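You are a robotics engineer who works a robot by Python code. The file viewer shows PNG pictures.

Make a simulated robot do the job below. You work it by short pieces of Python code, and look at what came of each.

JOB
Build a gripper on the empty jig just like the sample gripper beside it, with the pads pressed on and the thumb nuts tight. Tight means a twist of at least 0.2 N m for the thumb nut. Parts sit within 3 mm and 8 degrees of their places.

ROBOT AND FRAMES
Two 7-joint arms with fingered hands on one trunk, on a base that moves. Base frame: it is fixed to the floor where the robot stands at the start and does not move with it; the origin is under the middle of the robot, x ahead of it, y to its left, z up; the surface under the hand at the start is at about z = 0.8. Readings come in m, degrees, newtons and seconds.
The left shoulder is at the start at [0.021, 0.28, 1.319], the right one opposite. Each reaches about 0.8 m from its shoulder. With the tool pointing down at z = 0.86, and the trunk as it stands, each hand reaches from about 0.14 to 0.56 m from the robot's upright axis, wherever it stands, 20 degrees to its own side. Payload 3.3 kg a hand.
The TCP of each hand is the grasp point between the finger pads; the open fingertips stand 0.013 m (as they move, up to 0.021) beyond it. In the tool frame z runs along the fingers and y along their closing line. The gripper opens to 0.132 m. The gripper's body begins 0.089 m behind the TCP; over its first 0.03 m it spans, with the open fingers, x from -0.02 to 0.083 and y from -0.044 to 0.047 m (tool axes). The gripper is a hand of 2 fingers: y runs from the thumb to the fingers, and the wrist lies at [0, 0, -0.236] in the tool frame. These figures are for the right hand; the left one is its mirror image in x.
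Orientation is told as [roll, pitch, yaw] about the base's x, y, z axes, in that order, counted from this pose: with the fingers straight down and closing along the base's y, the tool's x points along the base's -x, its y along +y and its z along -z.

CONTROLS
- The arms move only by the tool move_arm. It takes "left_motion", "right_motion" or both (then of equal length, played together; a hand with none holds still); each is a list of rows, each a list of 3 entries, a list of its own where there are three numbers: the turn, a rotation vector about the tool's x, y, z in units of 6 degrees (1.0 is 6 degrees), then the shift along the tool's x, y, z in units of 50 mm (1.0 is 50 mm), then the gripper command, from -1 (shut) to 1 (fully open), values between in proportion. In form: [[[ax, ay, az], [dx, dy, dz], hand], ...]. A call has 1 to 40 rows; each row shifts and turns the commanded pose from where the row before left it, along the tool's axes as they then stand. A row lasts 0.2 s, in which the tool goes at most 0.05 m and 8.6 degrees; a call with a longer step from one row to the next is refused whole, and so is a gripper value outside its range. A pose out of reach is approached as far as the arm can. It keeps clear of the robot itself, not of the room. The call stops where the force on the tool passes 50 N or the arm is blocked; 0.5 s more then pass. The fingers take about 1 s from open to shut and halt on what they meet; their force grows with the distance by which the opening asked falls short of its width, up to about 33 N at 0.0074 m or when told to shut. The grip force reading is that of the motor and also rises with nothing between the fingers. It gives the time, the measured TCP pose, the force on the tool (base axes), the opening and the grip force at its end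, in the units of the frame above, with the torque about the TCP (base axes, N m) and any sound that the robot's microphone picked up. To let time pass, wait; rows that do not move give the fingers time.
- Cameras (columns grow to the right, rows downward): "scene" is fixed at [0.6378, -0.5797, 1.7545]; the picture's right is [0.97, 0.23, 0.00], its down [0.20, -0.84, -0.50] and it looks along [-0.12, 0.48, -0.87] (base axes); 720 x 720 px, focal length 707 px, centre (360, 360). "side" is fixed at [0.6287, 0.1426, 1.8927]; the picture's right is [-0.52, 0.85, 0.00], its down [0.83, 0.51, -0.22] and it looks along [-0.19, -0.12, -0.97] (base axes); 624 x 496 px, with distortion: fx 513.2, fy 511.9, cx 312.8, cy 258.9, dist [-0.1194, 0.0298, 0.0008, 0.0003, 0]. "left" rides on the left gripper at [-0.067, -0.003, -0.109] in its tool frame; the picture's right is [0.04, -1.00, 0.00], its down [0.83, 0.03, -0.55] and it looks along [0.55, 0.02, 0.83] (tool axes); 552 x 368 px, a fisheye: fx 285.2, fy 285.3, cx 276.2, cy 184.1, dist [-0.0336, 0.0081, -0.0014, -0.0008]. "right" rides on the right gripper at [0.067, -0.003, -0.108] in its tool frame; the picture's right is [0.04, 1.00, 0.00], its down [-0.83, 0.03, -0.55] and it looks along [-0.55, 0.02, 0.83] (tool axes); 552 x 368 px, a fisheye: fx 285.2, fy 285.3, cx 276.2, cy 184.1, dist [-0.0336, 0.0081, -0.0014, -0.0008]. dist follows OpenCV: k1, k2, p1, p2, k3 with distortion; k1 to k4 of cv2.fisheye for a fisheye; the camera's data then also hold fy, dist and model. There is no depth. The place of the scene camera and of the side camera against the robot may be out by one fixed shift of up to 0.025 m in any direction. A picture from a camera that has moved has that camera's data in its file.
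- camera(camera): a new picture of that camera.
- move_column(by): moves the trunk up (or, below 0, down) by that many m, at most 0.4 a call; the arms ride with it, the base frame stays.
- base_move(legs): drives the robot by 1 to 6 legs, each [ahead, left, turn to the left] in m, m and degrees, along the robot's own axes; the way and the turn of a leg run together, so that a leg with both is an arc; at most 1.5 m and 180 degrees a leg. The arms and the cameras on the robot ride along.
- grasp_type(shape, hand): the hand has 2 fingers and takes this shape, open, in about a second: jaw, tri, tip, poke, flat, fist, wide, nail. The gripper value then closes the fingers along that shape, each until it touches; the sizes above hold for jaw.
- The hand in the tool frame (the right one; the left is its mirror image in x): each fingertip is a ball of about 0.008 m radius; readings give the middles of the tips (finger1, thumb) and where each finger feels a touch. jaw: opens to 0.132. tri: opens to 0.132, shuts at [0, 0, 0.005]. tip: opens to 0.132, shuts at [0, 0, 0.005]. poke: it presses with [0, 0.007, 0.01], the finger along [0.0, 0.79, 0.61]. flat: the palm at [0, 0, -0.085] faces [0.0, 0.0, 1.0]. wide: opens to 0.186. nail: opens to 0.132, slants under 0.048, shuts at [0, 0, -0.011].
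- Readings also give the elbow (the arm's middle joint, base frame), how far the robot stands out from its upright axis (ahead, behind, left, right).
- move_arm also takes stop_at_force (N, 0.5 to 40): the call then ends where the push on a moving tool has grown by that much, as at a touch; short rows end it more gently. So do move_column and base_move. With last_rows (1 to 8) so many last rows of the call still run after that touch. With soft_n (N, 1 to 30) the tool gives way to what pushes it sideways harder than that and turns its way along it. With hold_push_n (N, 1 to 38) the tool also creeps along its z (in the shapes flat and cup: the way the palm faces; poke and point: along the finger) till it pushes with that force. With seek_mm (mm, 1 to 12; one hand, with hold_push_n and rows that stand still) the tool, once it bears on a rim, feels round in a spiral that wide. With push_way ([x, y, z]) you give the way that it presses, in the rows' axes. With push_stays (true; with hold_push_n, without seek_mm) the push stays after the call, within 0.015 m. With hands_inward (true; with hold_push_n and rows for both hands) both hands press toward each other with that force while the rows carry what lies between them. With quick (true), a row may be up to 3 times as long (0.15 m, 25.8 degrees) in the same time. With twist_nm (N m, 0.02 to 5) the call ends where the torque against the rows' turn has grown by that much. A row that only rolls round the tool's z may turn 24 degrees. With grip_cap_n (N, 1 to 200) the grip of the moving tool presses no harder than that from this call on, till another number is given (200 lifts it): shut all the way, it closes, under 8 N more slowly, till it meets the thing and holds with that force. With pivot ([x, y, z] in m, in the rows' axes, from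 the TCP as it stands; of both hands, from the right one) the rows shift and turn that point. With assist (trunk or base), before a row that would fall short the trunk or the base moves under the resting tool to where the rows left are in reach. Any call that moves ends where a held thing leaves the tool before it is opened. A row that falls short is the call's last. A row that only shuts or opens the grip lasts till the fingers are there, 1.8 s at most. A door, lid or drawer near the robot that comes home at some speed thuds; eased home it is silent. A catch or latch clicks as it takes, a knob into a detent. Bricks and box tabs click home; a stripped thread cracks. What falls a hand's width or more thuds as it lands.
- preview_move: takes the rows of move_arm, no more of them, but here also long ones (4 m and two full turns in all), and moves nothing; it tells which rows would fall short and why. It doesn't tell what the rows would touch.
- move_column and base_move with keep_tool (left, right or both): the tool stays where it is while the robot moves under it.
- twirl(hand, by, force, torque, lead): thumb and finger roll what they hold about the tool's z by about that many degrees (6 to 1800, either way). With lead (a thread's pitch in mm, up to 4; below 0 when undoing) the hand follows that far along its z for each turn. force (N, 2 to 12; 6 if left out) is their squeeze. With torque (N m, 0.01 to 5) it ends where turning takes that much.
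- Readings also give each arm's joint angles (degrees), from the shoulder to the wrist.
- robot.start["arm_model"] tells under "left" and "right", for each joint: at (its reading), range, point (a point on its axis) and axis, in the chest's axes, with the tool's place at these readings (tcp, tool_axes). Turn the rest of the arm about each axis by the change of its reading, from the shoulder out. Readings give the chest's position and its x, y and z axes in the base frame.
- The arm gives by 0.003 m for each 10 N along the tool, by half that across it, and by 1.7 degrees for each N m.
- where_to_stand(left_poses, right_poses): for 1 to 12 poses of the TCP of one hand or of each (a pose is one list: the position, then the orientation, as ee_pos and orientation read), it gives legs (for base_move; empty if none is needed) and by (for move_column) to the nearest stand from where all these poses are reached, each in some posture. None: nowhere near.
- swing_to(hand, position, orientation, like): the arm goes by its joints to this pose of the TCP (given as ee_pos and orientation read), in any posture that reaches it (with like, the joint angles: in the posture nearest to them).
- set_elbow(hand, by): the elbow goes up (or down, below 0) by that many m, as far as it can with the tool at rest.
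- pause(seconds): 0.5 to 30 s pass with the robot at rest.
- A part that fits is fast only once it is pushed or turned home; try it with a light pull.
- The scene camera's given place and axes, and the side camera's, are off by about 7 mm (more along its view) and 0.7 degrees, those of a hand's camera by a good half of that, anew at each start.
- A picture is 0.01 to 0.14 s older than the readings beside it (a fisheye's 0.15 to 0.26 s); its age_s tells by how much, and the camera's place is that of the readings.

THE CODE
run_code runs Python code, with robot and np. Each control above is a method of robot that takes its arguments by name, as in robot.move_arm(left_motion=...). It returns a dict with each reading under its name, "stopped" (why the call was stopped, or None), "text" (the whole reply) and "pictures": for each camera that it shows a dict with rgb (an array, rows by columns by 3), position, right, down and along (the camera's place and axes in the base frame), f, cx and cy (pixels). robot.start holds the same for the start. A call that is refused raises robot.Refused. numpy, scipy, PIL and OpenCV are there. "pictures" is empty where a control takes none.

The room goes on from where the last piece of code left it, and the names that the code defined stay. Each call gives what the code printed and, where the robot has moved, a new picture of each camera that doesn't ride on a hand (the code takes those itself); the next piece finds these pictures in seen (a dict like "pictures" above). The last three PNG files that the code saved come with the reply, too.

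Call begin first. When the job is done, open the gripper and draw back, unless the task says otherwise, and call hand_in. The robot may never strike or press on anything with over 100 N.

Request:
begin()

```text
The code runs in /workdir/runs/start0.
time: 0.0
left_ee_pos: [0.415, 0.2098, 1.1116]
left_orientation: [-0.1, 0.1, 0.0]
left_ft_force: [-0.2, -0.3, 0.4]
left_wrist_torque: [0.01, 0.03, 0.0]
left_opening: 0.1318
left_finger_force: 0.1
left_shape: jaw
left_fingertips: [[0.0004, 0.0739, 0.0041], [-0.0003, -0.0752, 0.0048]]
left_joint angles: [119.3, 21.8, -113.5, 94.3, -75.9, 25.7, -109.8]
left_elbow: [0.2704, 0.3624, 1.4474]
right_ee_pos: [0.3905, -0.1198, 1.0855]
right_orientation: [-0.2, 0.1, 0.1]
right_ft_force: [0.6, 0.1, 0.4]
right_wrist_torque: [0.01, -0.01, -0.02]
right_opening: 0.1321
right_finger_force: 0.0
right_shape: jaw
right_fingertips: [[0.0002, 0.0736, 0.0047], [0.0003, -0.0737, 0.005]]
right_joint angles: [121.4, 6.8, -120.0, 96.2, -61.0, 27.8, 88.5]
right_elbow: [0.2763, -0.2927, 1.458]
trunk travel left (down, up): [-0.6, 0.161]
robot x, y, heading: [0.0025, 0.0017, -0.1]
stands out: [0.506, 0.28, 0.434, 0.351]
chest position: [0.006, 0.0005, 1.3193]
chest axes: [[1.0, 0.0, -0.0091], [0.0, 1.0, -0.0005], [0.0091, 0.0005, 1.0]]
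at 0 s; pictures: scene, side
```

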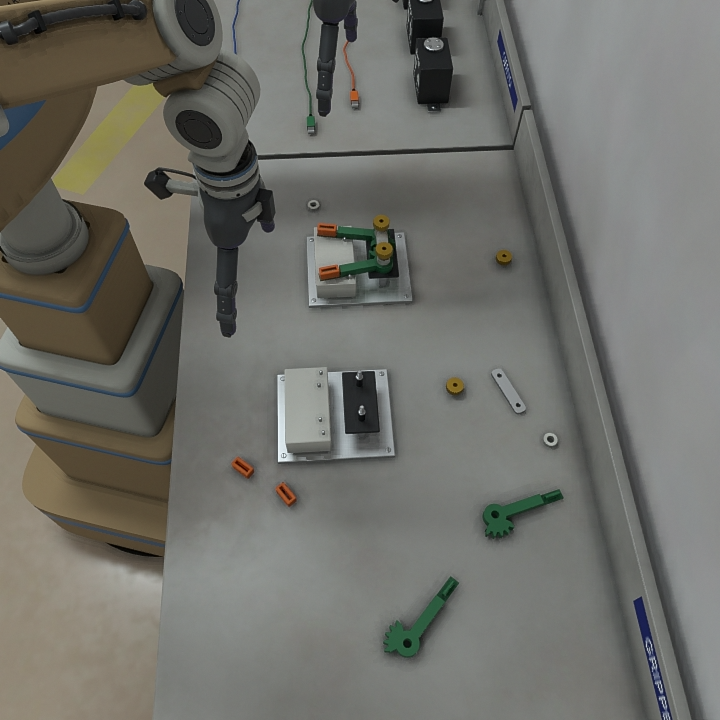

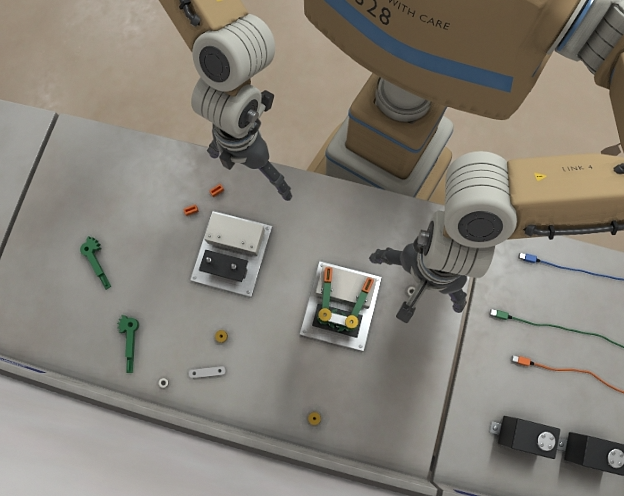

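```python
import numpy as np, cv2, os
from PIL import Image
print(os.getcwd())
S=robot.start
print(S.keys())
for k,p in S['pictures'].items():
    print(k,{kk:(vv if kk!='rgb' else vv.shape) for kk,vv in p.items()})
def crop(rgb,x0,y0,x1,y1,s,name):
    im=Image.fromarray(rgb[y0:y1,x0:x1]).resize(((x1-x0)*s,(y1-y0)*s),Image.LANCZOS); im.save(name)
crop(S['pictures']['scene']['rgb'],290,180,430,320,7,'a.png')
crop(S['pictures']['side']['rgb'],280,245,420,365,8,'b.png')
r=robot.camera(camera='right'); l=robot.camera(camera='left')
print(r['text'])
print({kk:(vv if kk!='rgb' else vv.shape) for kk,vv in r['pictures']['right'].items()})
Image.fromarray(np.vstack([l['pictures']['left']['rgb'],r['pictures']['right']['rgb']])).resize((552*2,368*4),Image.LANCZOS).save('c.png')
print(S['arm_model'])
```

```text
/workdir/runs/start0
dict_keys(['stopped', 'text', 'time', 'left_ee_pos', 'left_orientation', 'left_ft_force', 'left_wrist_torque', 'left_opening', 'left_finger_force', 'left_shape', 'left_fingertips', 'left_joint angles', 'left_elbow', 'right_ee_pos', 'right_orientation', 'right_ft_force', 'right_wrist_torque', 'right_opening', 'right_finger_force', 'right_shape', 'right_fingertips', 'right_joint angles', 'right_elbow', 'trunk travel left (down, up)', 'robot x, y, heading', 'stands out', 'chest position', 'chest axes', 'pictures', 'arm_model'])
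scene {'position': array([ 0.6378, -0.5797,  1.7545]), 'right': array([0.9728, 0.2318, 0.    ]), 'down': array([ 0.201 , -0.8436, -0.498 ]), 'along': array([-0.1154,  0.4844, -0.8672]), 'f': 707.2, 'cx': 360.0, 'cy': 360.0, 'age_s': 0.036, 'rgb': (720, 720, 3)}
right {'position': array([ 0.3232, -0.1222,  1.1943]), 'right': array([-4.060e-02,  9.992e-01, -3.000e-04]), 'down': array([0.8323, 0.034 , 0.5532]), 'along': array([ 0.5528,  0.0222, -0.833 ]), 'f': 285.2, 'cx': 276.2, 'cy': 184.1, 'fy': 285.3, 'dist': array([-0.0336,  0.0081, -0.0014, -0.0008]), 'model': 'fisheye', 'age_s': 0.212, 'rgb': (368, 552, 3)}
left {'position': array([0.4811, 0.2078, 1.2204]), 'right': array([-4.210e-02, -9.991e-01,  9.000e-04]), 'down': array([-0.8321,  0.0355,  0.5535]), 'along': array([-0.5531,  0.0225, -0.8328]), 'f': 285.2, 'cx': 276.2, 'cy': 184.1, 'fy': 285.3, 'dist': array([-0.0336,  0.0081, -0.0014, -0.0008]), 'model': 'fisheye', 'age_s': 0.188, 'rgb': (368, 552, 3)}
side {'position': array([0.6287, 0.1426, 1.8927]), 'right': array([-0.5224,  0.8527,  0.    ]), 'down': array([ 0.8308,  0.509 , -0.2249]), 'along': array([-0.1918, -0.1175, -0.9744]), 'f': 513.2, 'cx': 312.8, 'cy': 258.9, 'fy': 511.9, 'dist': array([-0.1194,  0.0298,  0.0008,  0.0003,  0.    ]), 'model': 'radial', 'age_s': 0.022, 'rgb': (496, 624, 3)}
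taken
{'position': array([ 0.3232, -0.1222,  1.1943]), 'right': array([-4.060e-02,  9.992e-01, -3.000e-04]), 'down': array([0.8323, 0.034 , 0.5532]), 'along': array([ 0.5528,  0.0222, -0.833 ]), 'f': 285.2, 'cx': 276.2, 'cy': 184.1, 'fy': 285.3, 'dist': array([-0.0336,  0.0081, -0.0014, -0.0008]), 'model': 'fisheye', 'age_s': 0.212, 'rgb': (368, 552, 3)}
{'left': {'at': [119.32, 21.8, -113.51, 94.35, -75.94, 25.66, -109.8], 'range': [[-66.0, 170.0], [-23.0, 147.0], [-147.0, 147.0], [2.0, 144.0], [-84.0, 84.0], [-115.0, 115.0], [-172.0, 172.0]], 'point': [[0.0146, 0.2135, 0.0011], [0.0146, 0.2796, 0.0011], [0.0851, 0.312, 0.0411], [0.2637, 0.3636, 0.1294], [0.3728, 0.1986, 0.0997], [0.4024, 0.2089, 0.0362], [0.4031, 0.2089, -0.0188]], 'axis': [[0.0, -1.0, -0.0005], [-0.4932, -0.0004, 0.8699], [-0.8077, -0.3711, -0.4581], [0.3234, 0.3707, -0.8706], [-0.8427, -0.3056, -0.4432], [-0.3388, 0.9408, -0.0044], [-0.0121, 0.0003, 0.9999]], 'slides': [False, False, False, False, False, False, False], 'tcp': [0.4053, 0.2089, -0.2001], 'tool_axes': [[-0.9999, -0.0001, -0.0121], [-0.0001, 1.0, -0.0003], [0.0121, -0.0003, -0.9999]]}, 'right': {'at': [121.42, 6.76, -119.97, 96.24, -61.03, 27.85, 88.46], 'range': [[-66.0, 170.0], [-23.0, 147.0], [-147.0, 147.0], [2.0, 144.0], [-84.0, 84.0], [-115.0, 115.0], [-172.0, 172.0]], 'point': [[0.0146, -0.2148, 0.0008], [0.0146, -0.2808, 0.0008], [0.0884, -0.2912, 0.0463], [0.2706, -0.2909, 0.142], [0.346, -0.1196, 0.0713], [0.3798, -0.1205, 0.0091], [0.3804, -0.1206, -0.0459]], 'axis': [[0.0, -1.0, -0.0005], [0.5248, 0.0004, -0.8512], [0.8453, -0.118, 0.5211], [-0.4045, 0.4957, 0.7685], [0.8783, -0.0238, 0.4776], [0.0271, 0.9996, -0.0001], [0.0118, -0.0005, -0.9999]], 'slides': [False, False, False, False, False, False, False], 'tcp': [0.3826, -0.1206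, -0.2273], 'tool_axes': [[-0.9999, 0.0002, -0.0118], [0.0002, 1.0, -0.0005], [0.0118, -0.0005, -0.9999]]}}
at 0 s; pictures: a.png, b.png, c.png
```

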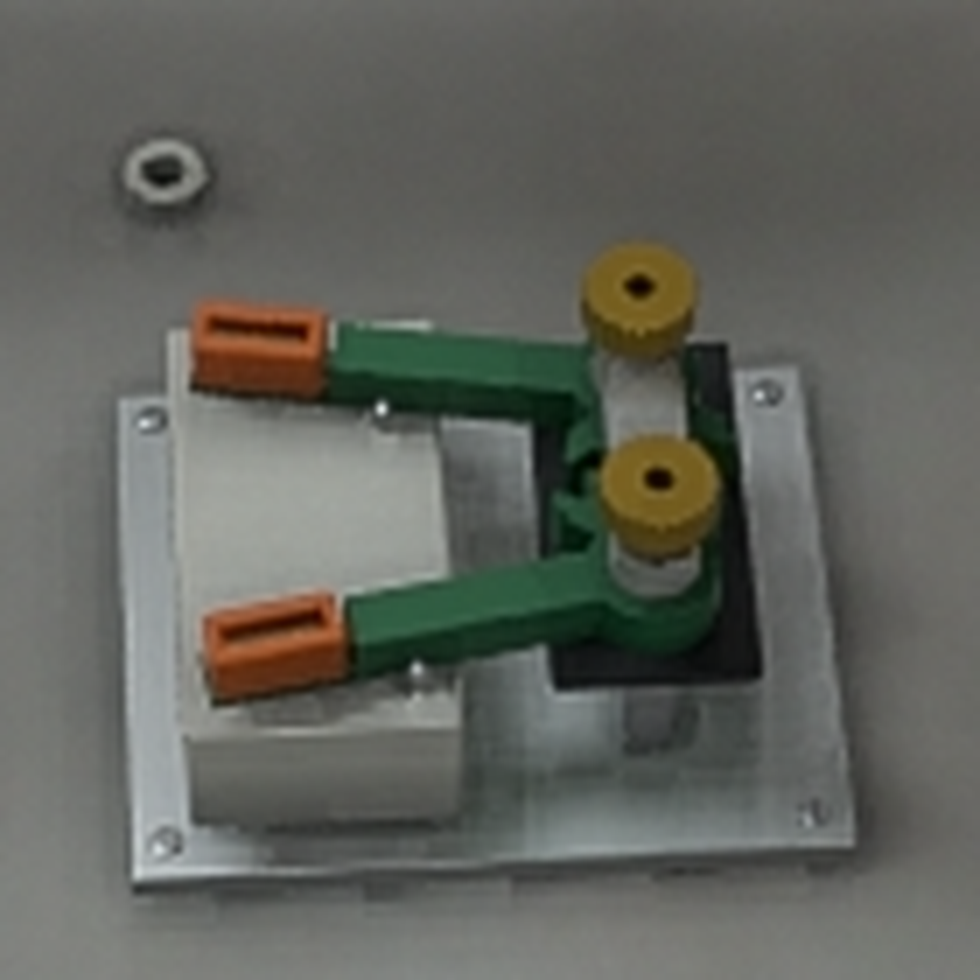

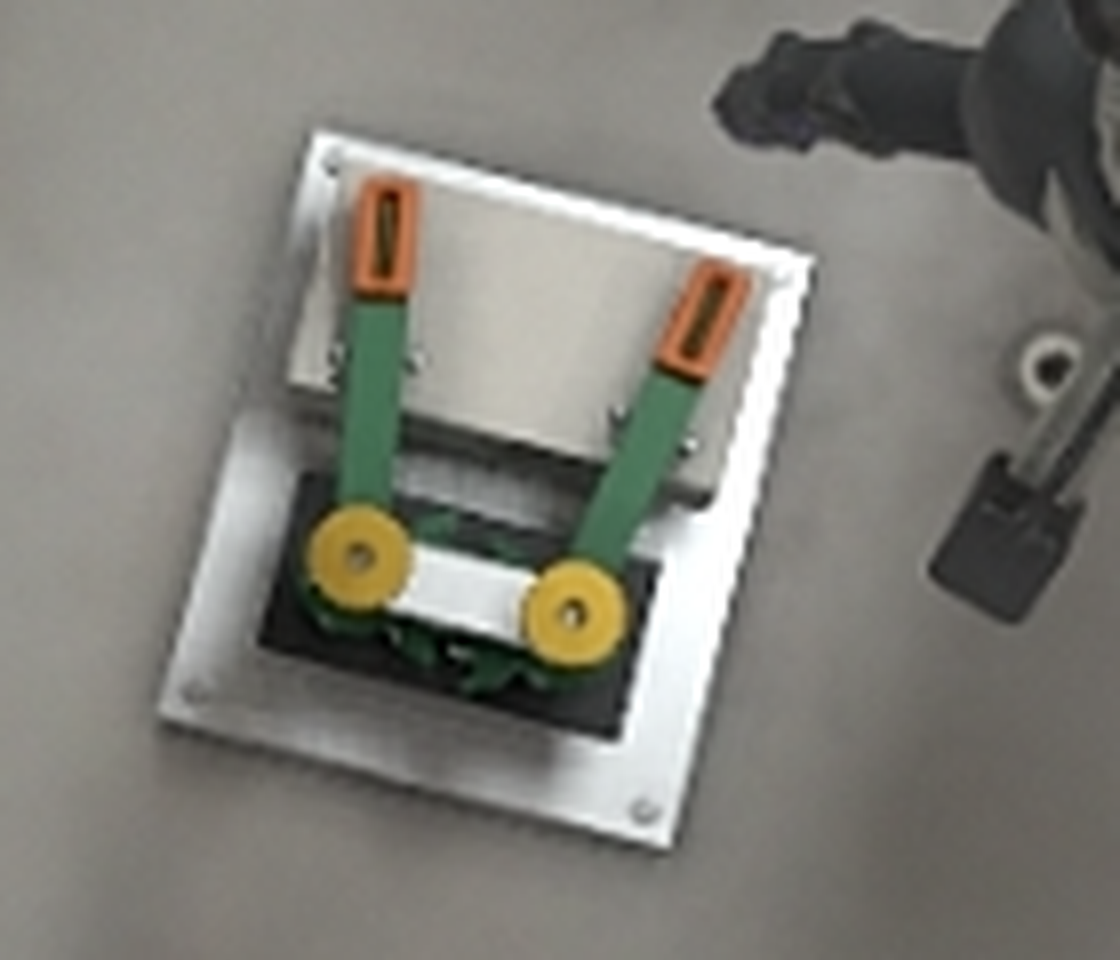

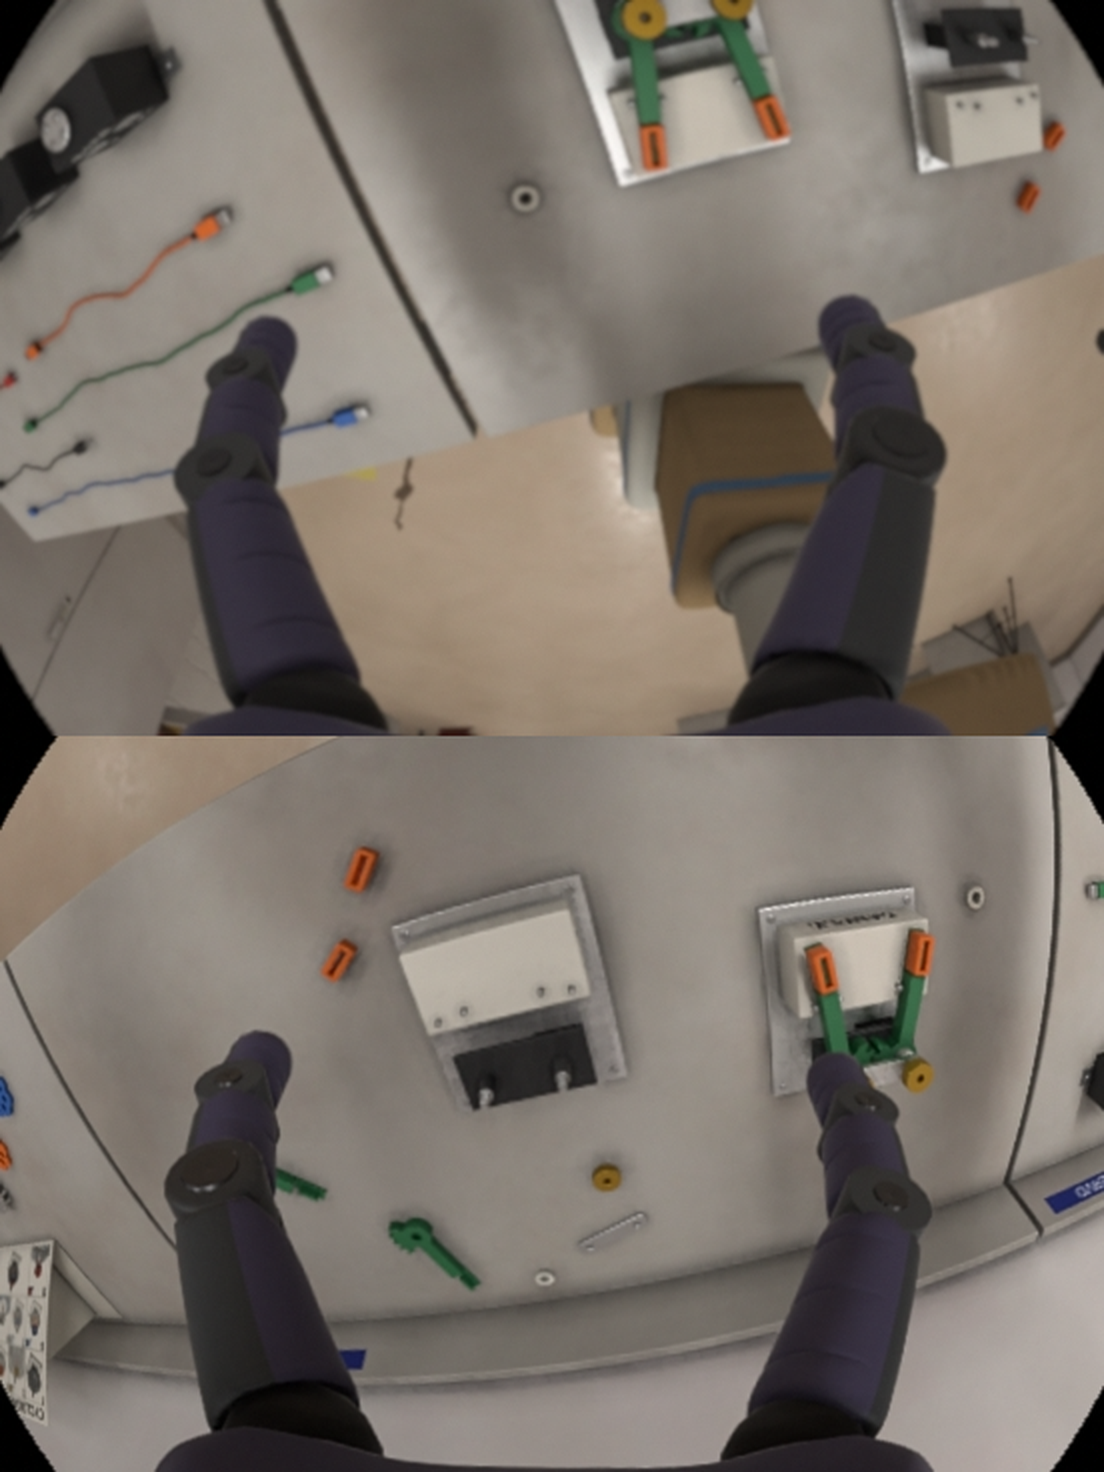

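```python
lib = r'''
import numpy as np, cv2
from PIL import Image, ImageDraw
from scipy.spatial.transform import Rotation as Rot
np.set_printoptions(precision=4, suppress=True, linewidth=160)
def camR(p): return np.array([p['right'],p['down'],p['along']]).T
def Kof(p): return np.array([[p['f'],0,p['cx']],[0,p.get('fy',p['f']),p['cy']],[0,0,1.]])
def ray(p,uv):
    uv=np.array(uv,float).reshape(-1,1,2); K=Kof(p); m=p.get('model')
    if m=='fisheye':
        x=(uv[:,0,0]-K[0,2])/K[0,0]; y=(uv[:,0,1]-K[1,2])/K[1,1]; td=np.hypot(x,y); t=td.copy(); k=p['dist']
        for _ in range(20): t=td/(1+k[0]*t**2+k[1]*t**4+k[2]*t**6+k[3]*t**8)
        s=np.sin(t)/np.maximum(td,1e-9); d=np.c_[x*s,y*s,np.cos(t)]
    else:
        n=cv2.undistortPoints(uv,K,np.array(p.get('dist',np.zeros(5)),float)).reshape(-1,2); d=np.c_[n,np.ones(len(n))]
    d=d@camR(p).T; return d/np.linalg.norm(d,axis=1)[:,None]
def onz(p,uv,z):
    d=ray(p,uv); o=np.array(p['position']); return np.squeeze(o+d*((z-o[2])/d[:,2])[:,None])
def proj(p,X):
    X=np.array(X,float).reshape(-1,3); c=(X-np.array(p['position']))@camR(p); K=Kof(p); m=p.get('model')
    if m=='fisheye':
        r=np.hypot(c[:,0],c[:,1]); t=np.arctan2(r,c[:,2]); k=p['dist']; td=t*(1+k[0]*t**2+k[1]*t**4+k[2]*t**6+k[3]*t**8)
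        s=td/np.maximum(r,1e-12); return np.squeeze(np.c_[K[0,0]*c[:,0]*s+K[0,2],K[1,1]*c[:,1]*s+K[1,2]])
    uv,_=cv2.projectPoints(c,np.zeros(3),np.zeros(3),K,np.array(p.get('dist',np.zeros(5)),float)); return np.squeeze(uv.reshape(-1,2))
def tri(obs):
    A=np.zeros((3,3)); b=np.zeros(3); L=[]
    for p,uv in obs:
        d=ray(p,uv)[0]; M=np.eye(3)-np.outer(d,d); A+=M; b+=M@np.array(p['position']); L.append((M,np.array(p['position'])))
    X=np.linalg.solve(A,b); return X,np.array([np.linalg.norm(M@(X-o)) for M,o in L])
def crop(rgb,x0,y0,x1,y1,s,name,gain=1.0):
    a=np.clip(rgb[y0:y1,x0:x1].astype(float)*gain,0,255).astype(np.uint8)
    im=Image.fromarray(a).resize(((x1-x0)*s,(y1-y0)*s),Image.BICUBIC)
    if name: im.save(name)
    return im
R0=np.array([[-1,0,0],[0,1,0],[0,0,-1.]])
def o2R(o): return Rot.from_euler('xyz',o,degrees=True).as_matrix()@R0
def R2o(R): return Rot.from_matrix(R@R0.T).as_euler('xyz',degrees=True)
'''
open('lib.py','w').write(lib); exec(lib)
sc=S['pictures']['scene']; sd=S['pictures']['side']; pr=r['pictures']['right']; pl=l['pictures']['left']
items={'nutA':((455,385),(221.5,336.5)),'nutB':((504,257),(314.5,418.5)),'spA':((550.5,439),(163,383)),'spB':((313.5,204.5),(411,291)),
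'padA':((243,467),(217,190)),'padB':((286.5,494),(191,210)),'linkh1':((499,375),(220,371.5)),'linkh2':((518,406.5),(195,374)),
'f1hub':((495,514),(131,324)),'f2hub':((407,643),(88,249)),'studL':((359.5,374),(236,267)),'studR':((362,409),(208,261)),'snutL':((381,221),(352,322)),'snutR':((384,248.5),(325,314.5))}
for k,(a,b) in items.items(): print(k,*tri([(sc,a),(sd,b)]))
crop(sc['rgb'],220,350,410,520,6,'a.png',1.3)
crop(sc['rgb'],370,350,580,670,4,'b.png',1.3)
crop(sd['rgb'],60,170,290,410,5,'c.png')
```

```text
nutA [ 0.6604 -0.0633  0.8138] [0.0012 0.0012]
nutB [0.6997 0.1895 0.8204] [0.0009 0.0009]
spA [ 0.8084 -0.1158  0.8084] [0.0027 0.0027]
spB [0.3651 0.2276 0.8196] [0.0031 0.0031]
padA [ 0.3899 -0.258   0.8023] [0.0005 0.0005]
padB [ 0.4607 -0.2819  0.8014] [0.0002 0.0002]
linkh1 [ 0.7231 -0.0272  0.8073] [0.0011 0.0011]
linkh2 [ 0.7574 -0.0703  0.8006] [0.0024 0.0024]
f1hub [ 0.7446 -0.2454  0.8088] [0.0037 0.0037]
f2hub [ 0.6612 -0.434   0.7964] [0.0032 0.0032]
studL [ 0.5239 -0.1064  0.8667] [0.0004 0.0004]
studR [ 0.5424 -0.1617  0.871 ] [0.0013 0.0013]
snutL [0.4988 0.1531 0.8964] [0.0015 0.0015]
snutR [0.5144 0.1008 0.8961] [0.0007 0.0007]
at 0 s; pictures: a.png, b.png, c.png
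```

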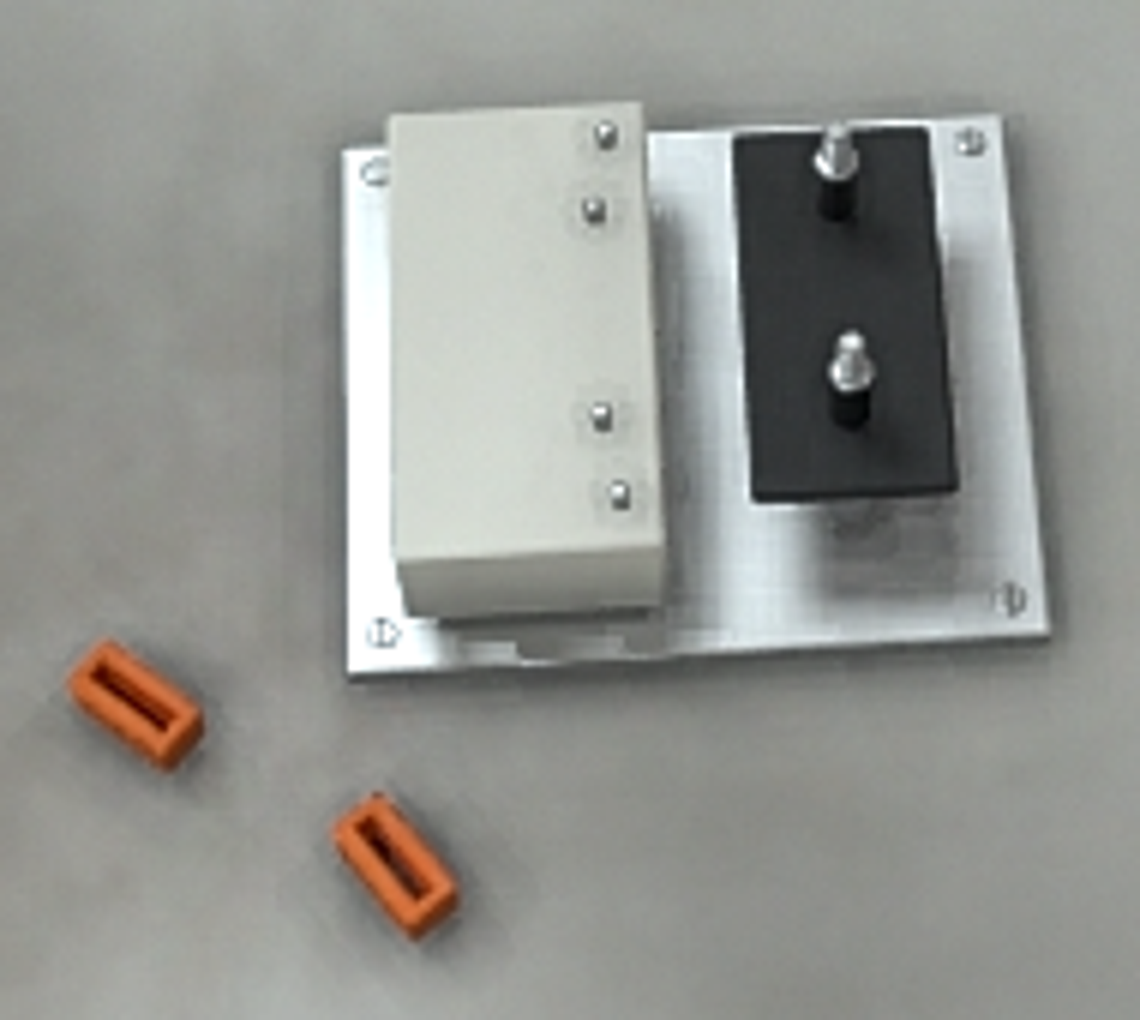

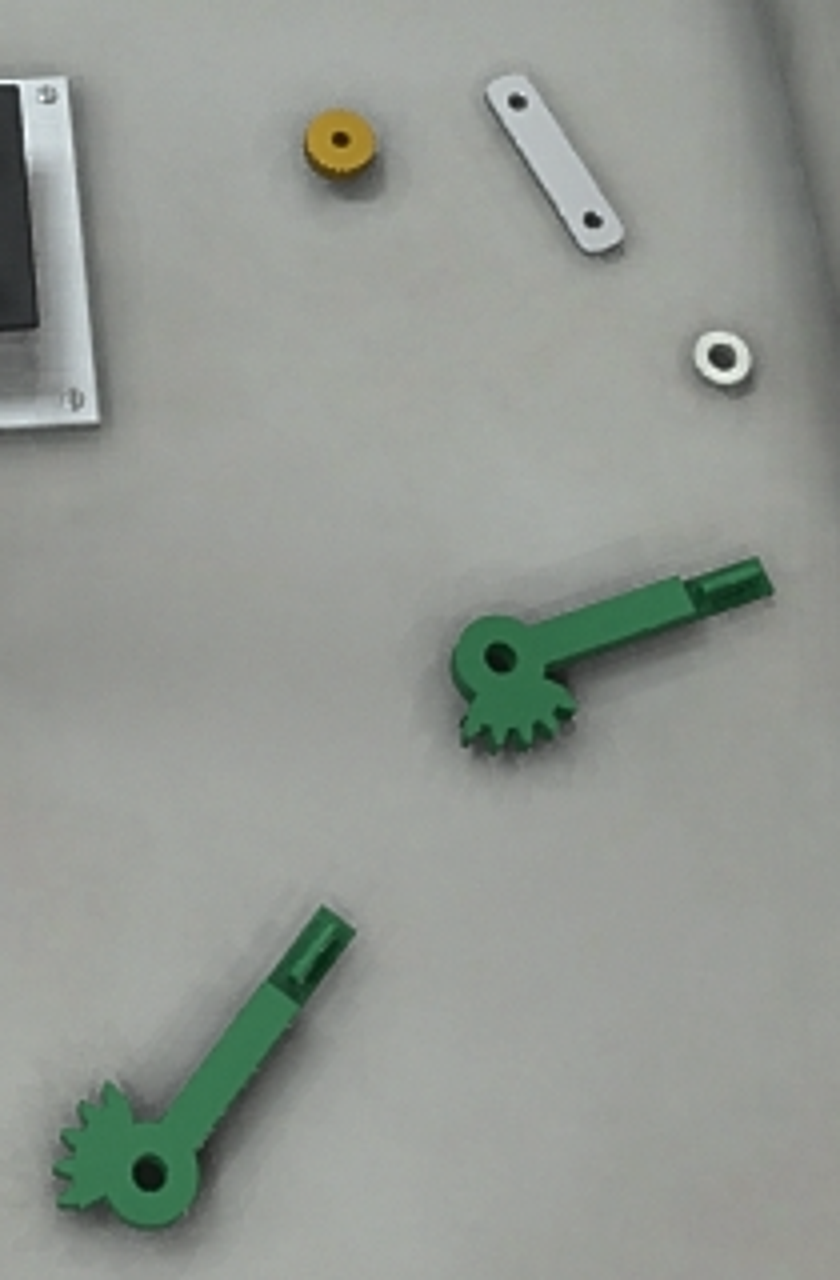

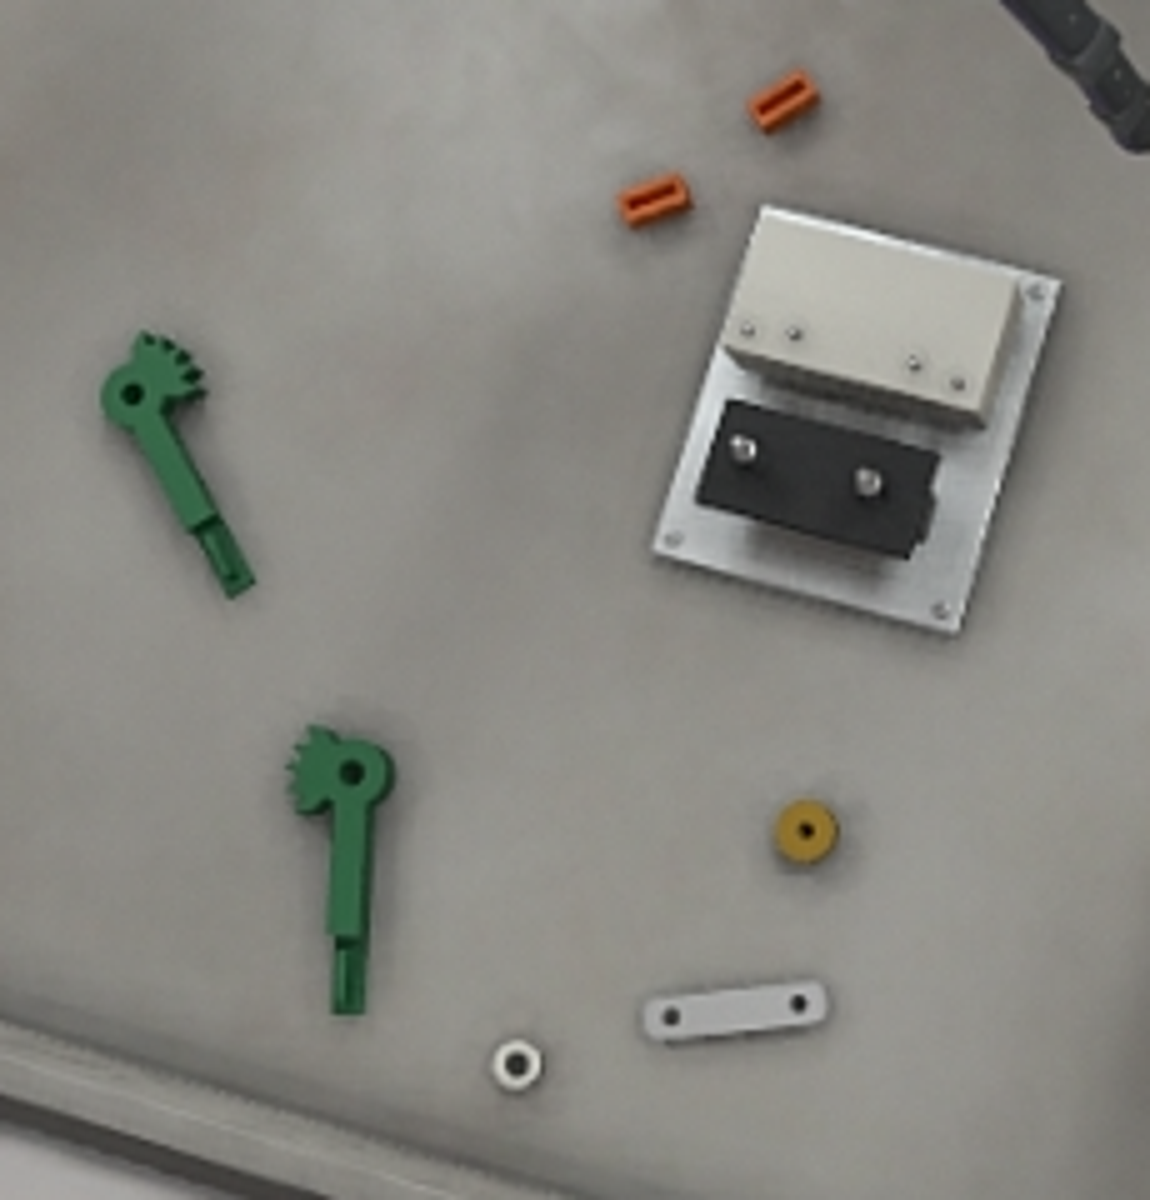

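```python
lib2 = r'''
ST={'last':robot.start,'g':{'left':1.0,'right':1.0}}
def upd(r):
    if 'right_ee_pos' in r: ST['last']=r
    return r
def pose(h):
    r=ST['last']; return np.array(r[h+'_ee_pos'],float), o2R(r[h+'_orientation'])
def g_of(w): return float(np.clip(w/0.132*2-1,-1,1))
def mkrows(p0,Ra,p1,Rb,g,step=0.03,astep=7.0,n=None,g0=None):
    rv=Rot.from_matrix(Ra.T@Rb).as_rotvec(); d=np.array(p1)-p0
    if n is None: n=max(1,int(np.ceil(np.linalg.norm(d)/step-1e-9)),int(np.ceil(np.degrees(np.linalg.norm(rv))/astep-1e-9)))
    rows=[]; R=Ra.copy()
    for i in range(n):
        gi=g if g0 is None else g0+(g-g0)*(i+1)/n
        rows.append([list(map(float,np.degrees(rv/n)/6)),list(map(float,R.T@(d/n)/0.05)),float(gi)])
        R=R@Rot.from_rotvec(rv/n).as_matrix()
    return rows
def still(g,n=1): return [[[0,0,0],[0,0,0],float(g)] for _ in range(n)]
def brief(r,h):
    print(h,'t',r.get('time'),'pos',r[h+'_ee_pos'],'ori',r[h+'_orientation'],'F',r[h+'_ft_force'],'T',r[h+'_wrist_torque'],'open',r[h+'_opening'],'gf',r[h+'_finger_force'],'stopped:',r['stopped'])
    for ln in r['text'].split('\n'):
        if 'sound' in ln or 'heard' in ln or 'click' in ln: print('   ',ln)
def mv(h,rows,quiet=False,**kw):
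    r=None
    for i in range(0,len(rows),40):
        r=upd(robot.move_arm(**{h+'_motion':rows[i:i+40]},**kw)); ST['g'][h]=rows[min(i+39,len(rows)-1)][2]
        if r['stopped']: break
    if not quiet or r['stopped']: brief(r,h)
    return r
def goto(h,p=None,o=None,g=None,step=0.03,astep=7.0,quiet=False,hold=0,**kw):
    p0,Ra=pose(h); p=p0 if p is None else np.array(p,float)
    Rb=Ra if o is None else (np.array(o) if np.array(o).shape==(3,3) else o2R(o))
    g=ST['g'][h] if g is None else g
    return mv(h,mkrows(p0,Ra,p,Rb,g,step,astep)+still(g,hold),quiet,**kw)
def prev(h,p,o):
    p0,Ra=pose(h); Rb=(np.array(o) if np.array(o).shape==(3,3) else o2R(o))
    r=robot.preview_move(**{h+'_motion':mkrows(p0,Ra,np.array(p,float),Rb,ST['g'][h],0.045,8)[:40]}); return r['text']
PIC={}
def snap(h,name=None,s=2,save=None):
    p=robot.camera(camera=h)['pictures'][h]
    if h in('left','right'):
        p['tcp'],p['R']=pose(h); p['hand']=h; p['tips']=ST['last'][h+'_fingertips']
    if name: PIC[name]=p
    if save: Image.fromarray(p['rgb']).resize((p['rgb'].shape[1]*s,p['rgb'].shape[0]*s),Image.BICUBIC).save(save)
    return p
'''
open('lib2.py','w').write(lib2); exec(lib2)
print('edge',onz(sc,[(190,200),(155,715)],0.8))
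print('back',onz(sc,[(513,150),(650,715)],0.8))
for nm,ps in {'spA':[0.808,-0.116,0.81,0,0,0],'nutB':[0.7,0.19,0.81,0,0,0],'f2':[0.69,-0.40,0.81,0,0,0],'jig':[0.53,-0.13,0.87,0,0,0]}.items():
    print(nm,robot.where_to_stand(right_poses=[ps])['text'])
print(robot.where_to_stand(left_poses=[[0.7,0.19,0.81,0,0,0]])['text'])
print(prev('right',[0.53,-0.13,0.87],[0,0,0]))
print(prev('right',[0.75,-0.2,0.81],[0,0,0]))
```

```text
edge [[ 0.1385  0.204   0.8   ]
 [ 0.3845 -0.5851  0.8   ]]
back [[ 0.6847  0.462   0.8   ]
 [ 0.9662 -0.4464  0.8   ]]
spA legs: [[0.15, -0.15, 0.0], [0.0, 0.0, 60.0]]
by: -0.2
nutB legs: [[0.0, 0.0, 90.0]]
by: -0.2
f2 legs: [[0.15, -0.15, 0.0], [0.0, 0.0, 15.0]]
by: -0.2
jig legs: [[0.0, 0.0, 15.0]]
by: -0.2
legs: [[0.15, -0.15, 0.0], [0.0, 0.0, -15.0]]
by: -0.3
right hand would fall short: row 6 (row 6: joint 3 at its end (1 is at the shoulder); short by 0.042 m and 0.0 degrees; the last pose is in reach with the trunk moved by -0.05 m; with assist the robot looks for a place from which the rows are in reach)
right fingertips at the last pose, as now bent (base frame): [[0.53, -0.056, 0.866], [0.53, -0.204, 0.866]]
right hand would fall short: row 5, 6, 7, 8, 9, 10, 11 (row 5: joint 3 at its end (1 is at the shoulder); short by 0.035 m and 0.0 degrees; no clear posture reaches the last pose from here; it does with the base 0.2 m ahead and 0.0 to the left and the trunk moved by -0.3; with assist the robot looks for a place from which the rows are in reach)
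right fingertips at the last pose, as now bent (base frame): [[0.75, -0.127, 0.807], [0.75, -0.275, 0.806]]
at 0 s; pictures: scene, side
```

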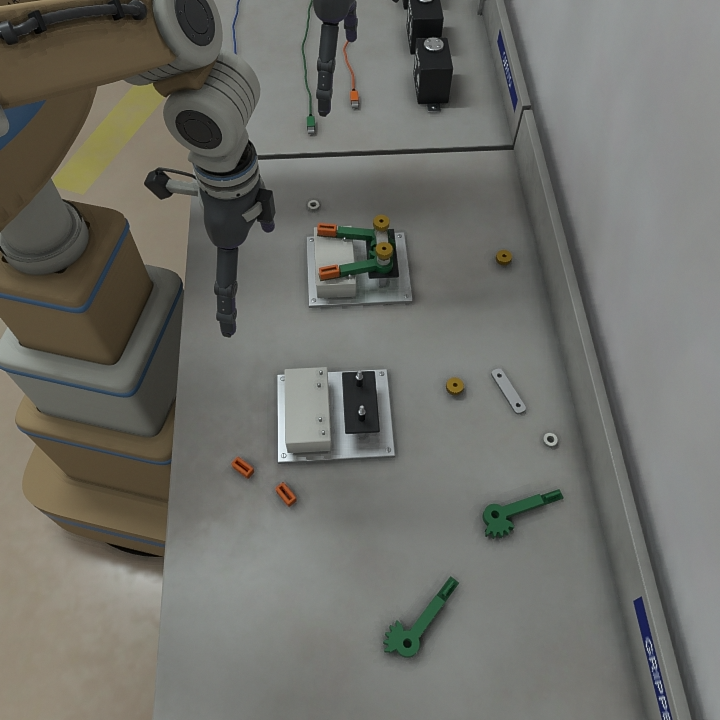

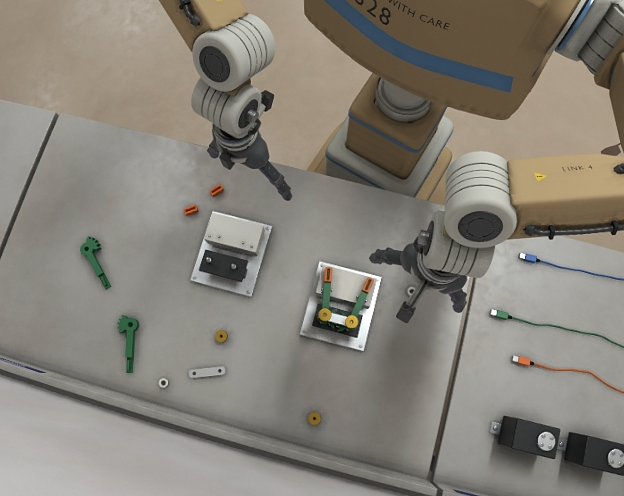

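```python
r=upd(robot.move_column(by=-0.15,keep_tool='both')); print(r['text'])
```

```text
time: 2.8
left_ee_pos: [0.415, 0.2092, 1.1132]
left_orientation: [-0.1, 0.1, 0.0]
left_ft_force: [-0.2, 0.5, 0.1]
left_wrist_torque: [-0.02, -0.04, 0.0]
left_opening: 0.1318
left_finger_force: 0.0
left_shape: jaw
left_fingertips: [[0.0004, 0.0739, 0.0041], [-0.0003, -0.0752, 0.0048]]
left_joint angles: [142.6, 12.1, -123.4, 78.9, -84.0, 51.6, -125.6]
left_elbow: [0.2244, 0.3175, 1.3856]
right_ee_pos: [0.3923, -0.1203, 1.0854]
right_orientation: [-0.2, 0.1, 0.1]
right_ft_force: [0.6, 0.9, -0.2]
right_wrist_torque: [0.0, 0.04, 0.0]
right_opening: 0.1321
right_finger_force: 0.1
right_shape: jaw
right_fingertips: [[0.0002, 0.0736, 0.0047], [0.0003, -0.0737, 0.005]]
right_joint angles: [141.6, 3.9, -118.5, 85.2, -71.7, 51.2, 76.8]
right_elbow: [0.2257, -0.2764, 1.3865]
trunk travel left (down, up): [-0.45, 0.311]
robot x, y, heading: [0.0025, 0.0017, -0.1]
stands out: [0.506, 0.28, 0.392, 0.345]
chest position: [0.0106, 0.0013, 1.171]
chest axes: [[0.9993, 0.0, -0.0362], [0.0, 1.0, -0.0004], [0.0362, 0.0004, 0.9993]]
at 3 s; pictures: scene, side
```

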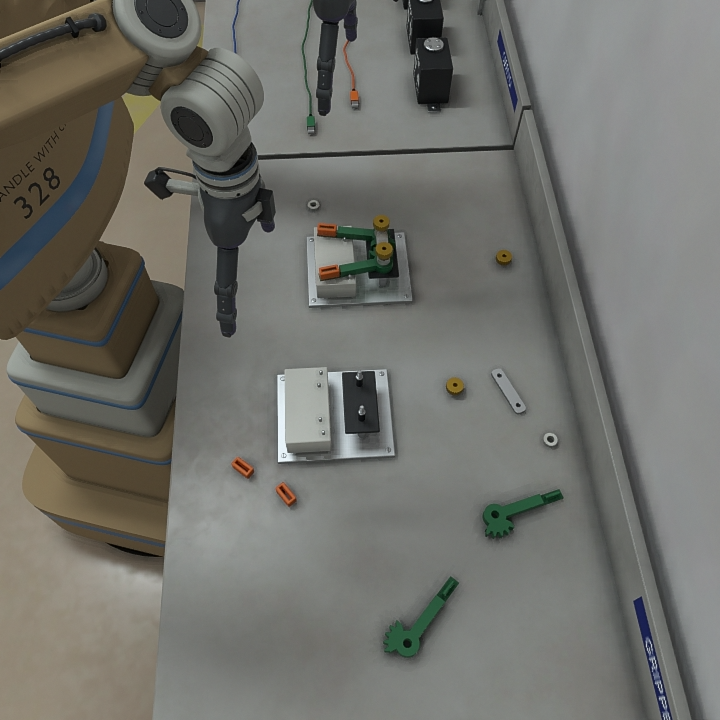

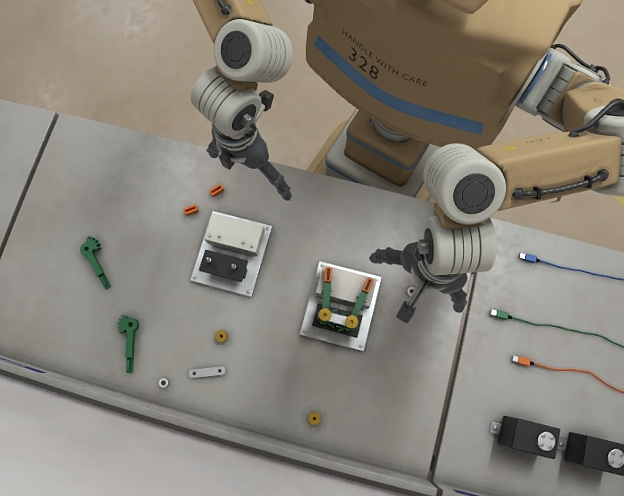

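```python
print(prev('right',[0.50,-0.145,0.93],[0,0,17]))
print(prev('left',[0.485,0.12,0.96],[0,0,17]))
goto('right',[0.50,-0.145,0.93],[0,0,17])
goto('left',[0.485,0.12,0.96],[0,0,17])
robot.pause(seconds=0.5)
snap('right','r1',2,'a.png'); snap('left','l1',2,'b.png');
```

```text
every row is in reach
right fingertips at the last pose, as now bent (base frame): [[0.476, -0.074, 0.926], [0.519, -0.216, 0.926]]
every row is in reach
left fingertips at the last pose, as now bent (base frame): [[0.462, 0.191, 0.955], [0.505, 0.049, 0.955]]
right t 5.5 pos [0.4983, -0.1444, 0.9308] ori [0.0, -0.2, 16.9] F [-0.8, 0.0, 0.3] T [0.02, -0.04, 0.02] open 0.1321 gf 0.1 stopped: None
left t 7.4 pos [0.4858, 0.1205, 0.9597] ori [0.2, 0.0, 16.7] F [0.4, 0.5, -0.3] T [0.03, 0.0, 0.03] open 0.1318 gf 0.2 stopped: None
at 8 s; pictures: scene, side, a.png, b.png
```

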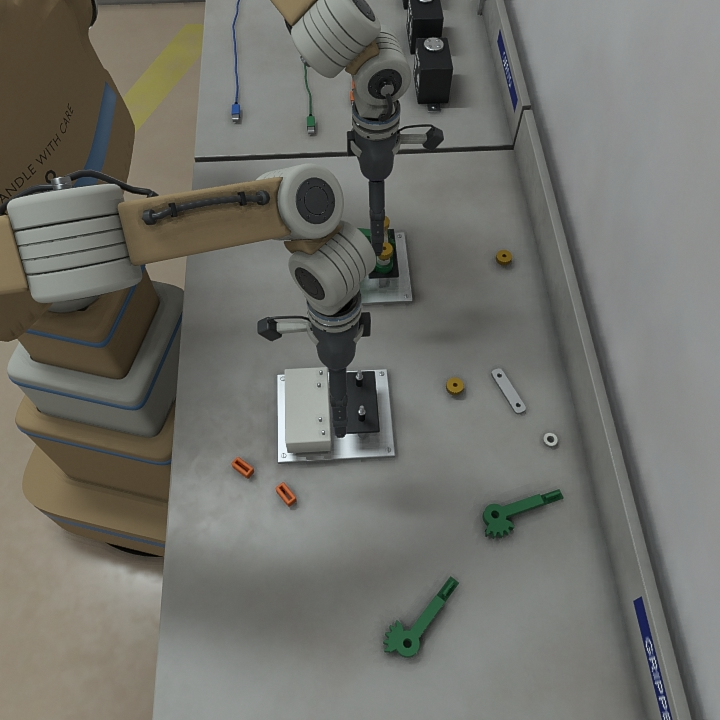

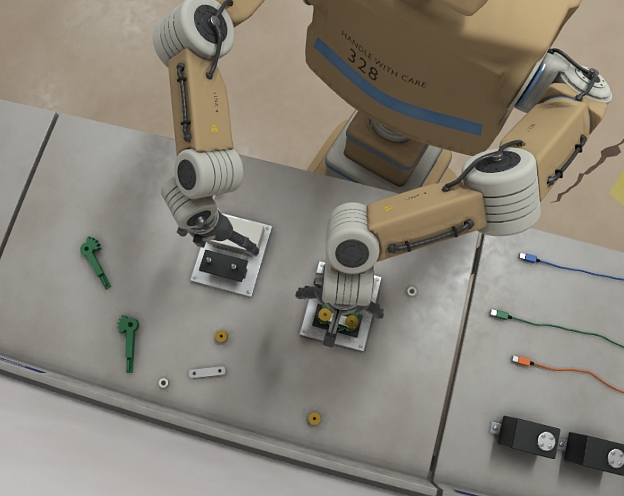

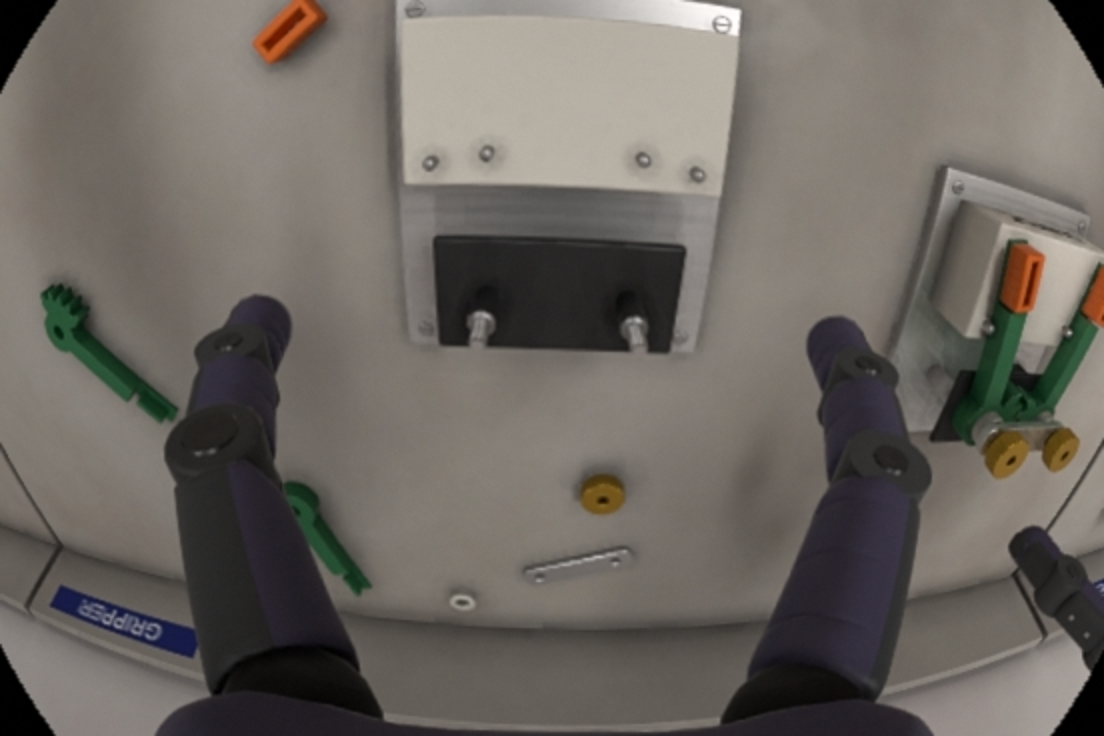

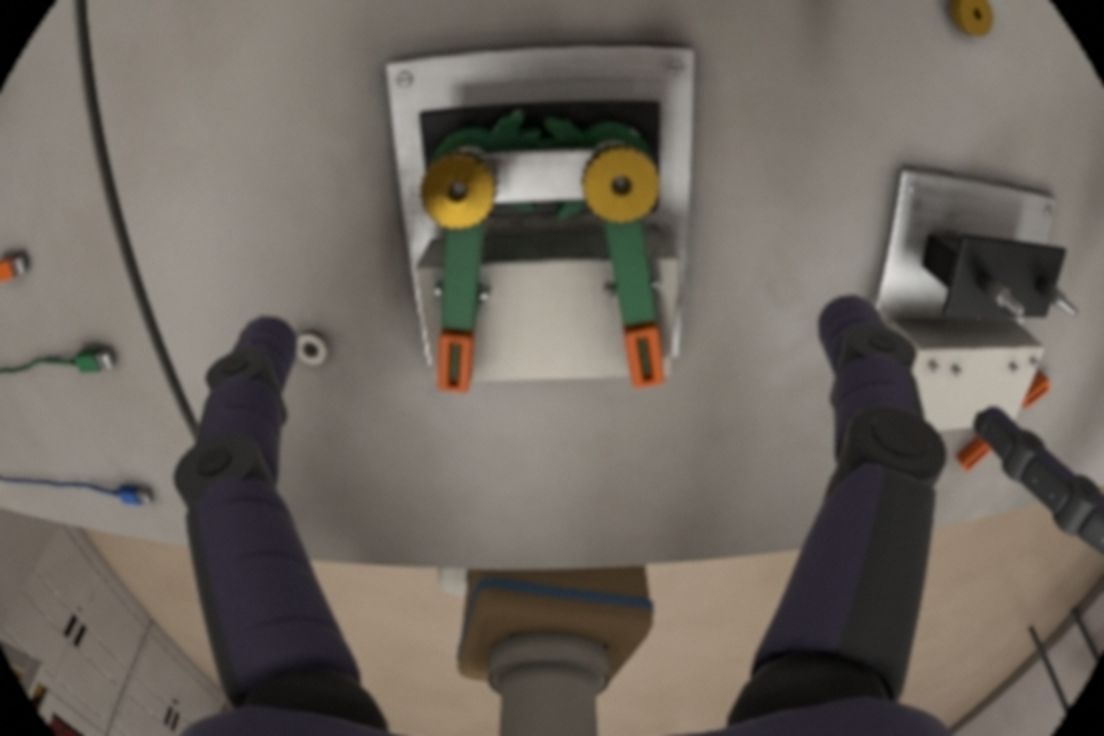

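```python
TH=np.radians(17.0); U=np.array([np.cos(TH),np.sin(TH),0]); V=np.array([-np.sin(TH),np.cos(TH),0]); Z=np.array([0,0,1.])
def T(u,v,z): return u*U+v*V+z*Z
def toT(p): p=np.array(p); return np.array([p@U,p@V,p[...,2]]).T
def Rtilt(yaw,tilt):  # right hand: fingers lean toward heading yaw (away from the camera)
    return Rot.from_euler('z',yaw,degrees=True).as_matrix()@Rot.from_euler('y',-tilt,degrees=True).as_matrix()@R0
goto('left',[0.33,0.36,1.03],[0,0,17])
goto('right',[0.50,-0.13,0.97],[0,0,17],quiet=True)
print(Rtilt(107,40))
print(prev('right',T(0.49,-0.10,0.93),Rtilt(107,40)))
print(prev('right',T(0.49,-0.10,0.93),Rtilt(77,40)))
print(prev('right',T(0.45,-0.03,0.93),Rtilt(17,40)))
print(ST['last']['right_joint angles'])
```

```text
left t 10.9 pos [0.3257, 0.3606, 1.029] ori [0.0, -0.1, 17.2] F [0.5, -0.1, -0.1] T [-0.01, -0.01, -0.04] open 0.1318 gf 0.1 stopped: None
[[ 0.224  -0.9563 -0.1879]
 [-0.7326 -0.2924  0.6147]
 [-0.6428  0.     -0.766 ]]
every row is in reach
right fingertips at the last pose, as now bent (base frame): [[0.425, 0.029, 0.929], [0.567, 0.072, 0.929]]
every row is in reach
right fingertips at the last pose, as now bent (base frame): [[0.426, 0.067, 0.93], [0.57, 0.034, 0.929]]
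right hand would fall short: row 5, 6 (row 5: the arm would meet the robot's body; short by 0.008 m and 1.0 degrees; the last pose is in reach with the trunk moved by 0.15 m; with assist the robot looks for a place from which the rows are in reach)
right fingertips at the last pose, as now bent (base frame): [[0.42, 0.174, 0.93], [0.463, 0.033, 0.929]]
[118.9, -7.0, -133.4, 53.2, -67.1, 48.6, 42.9]
at 12 s; pictures: scene, side
```

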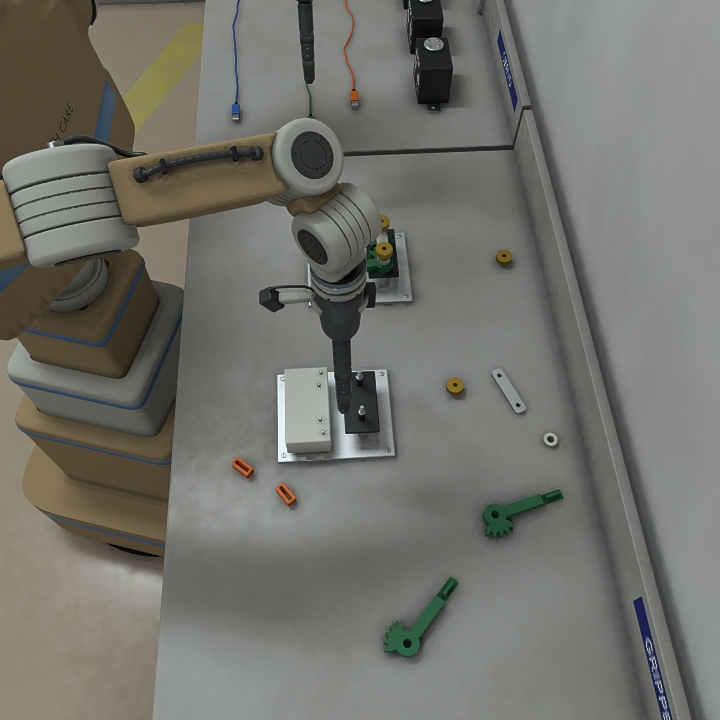

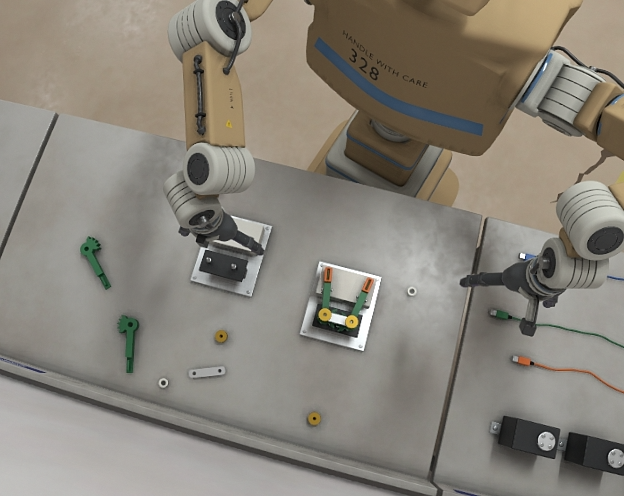

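```python
goto('right',T(0.49,-0.10,0.96),Rtilt(107,40),quiet=True)
goto('right',T(0.49,-0.075,0.91),Rtilt(107,42),step=0.015,hold=2)
def show(p,name,box=None,s=2,gain=1.2,rot=True):
    a=p['rgb']
    if box is None: box=(0,0,a.shape[1],a.shape[0])
    im=crop(a,*box,s,None,gain)
    if rot: im=im.rotate(180)
    im.save(name)
p=snap('right','r2'); show(p,'a.png'); show(p,'b.png',(160,50,400,210),5,1.5)
```

```text
right t 17.2 pos [0.4903, 0.0678, 0.9125] ori [-0.3, -41.8, 106.9] F [1.0, -1.5, -0.4] T [-0.03, 0.04, 0.0] open 0.1321 gf 0.0 stopped: None
at 17 s; pictures: scene, side, a.png, b.png
```

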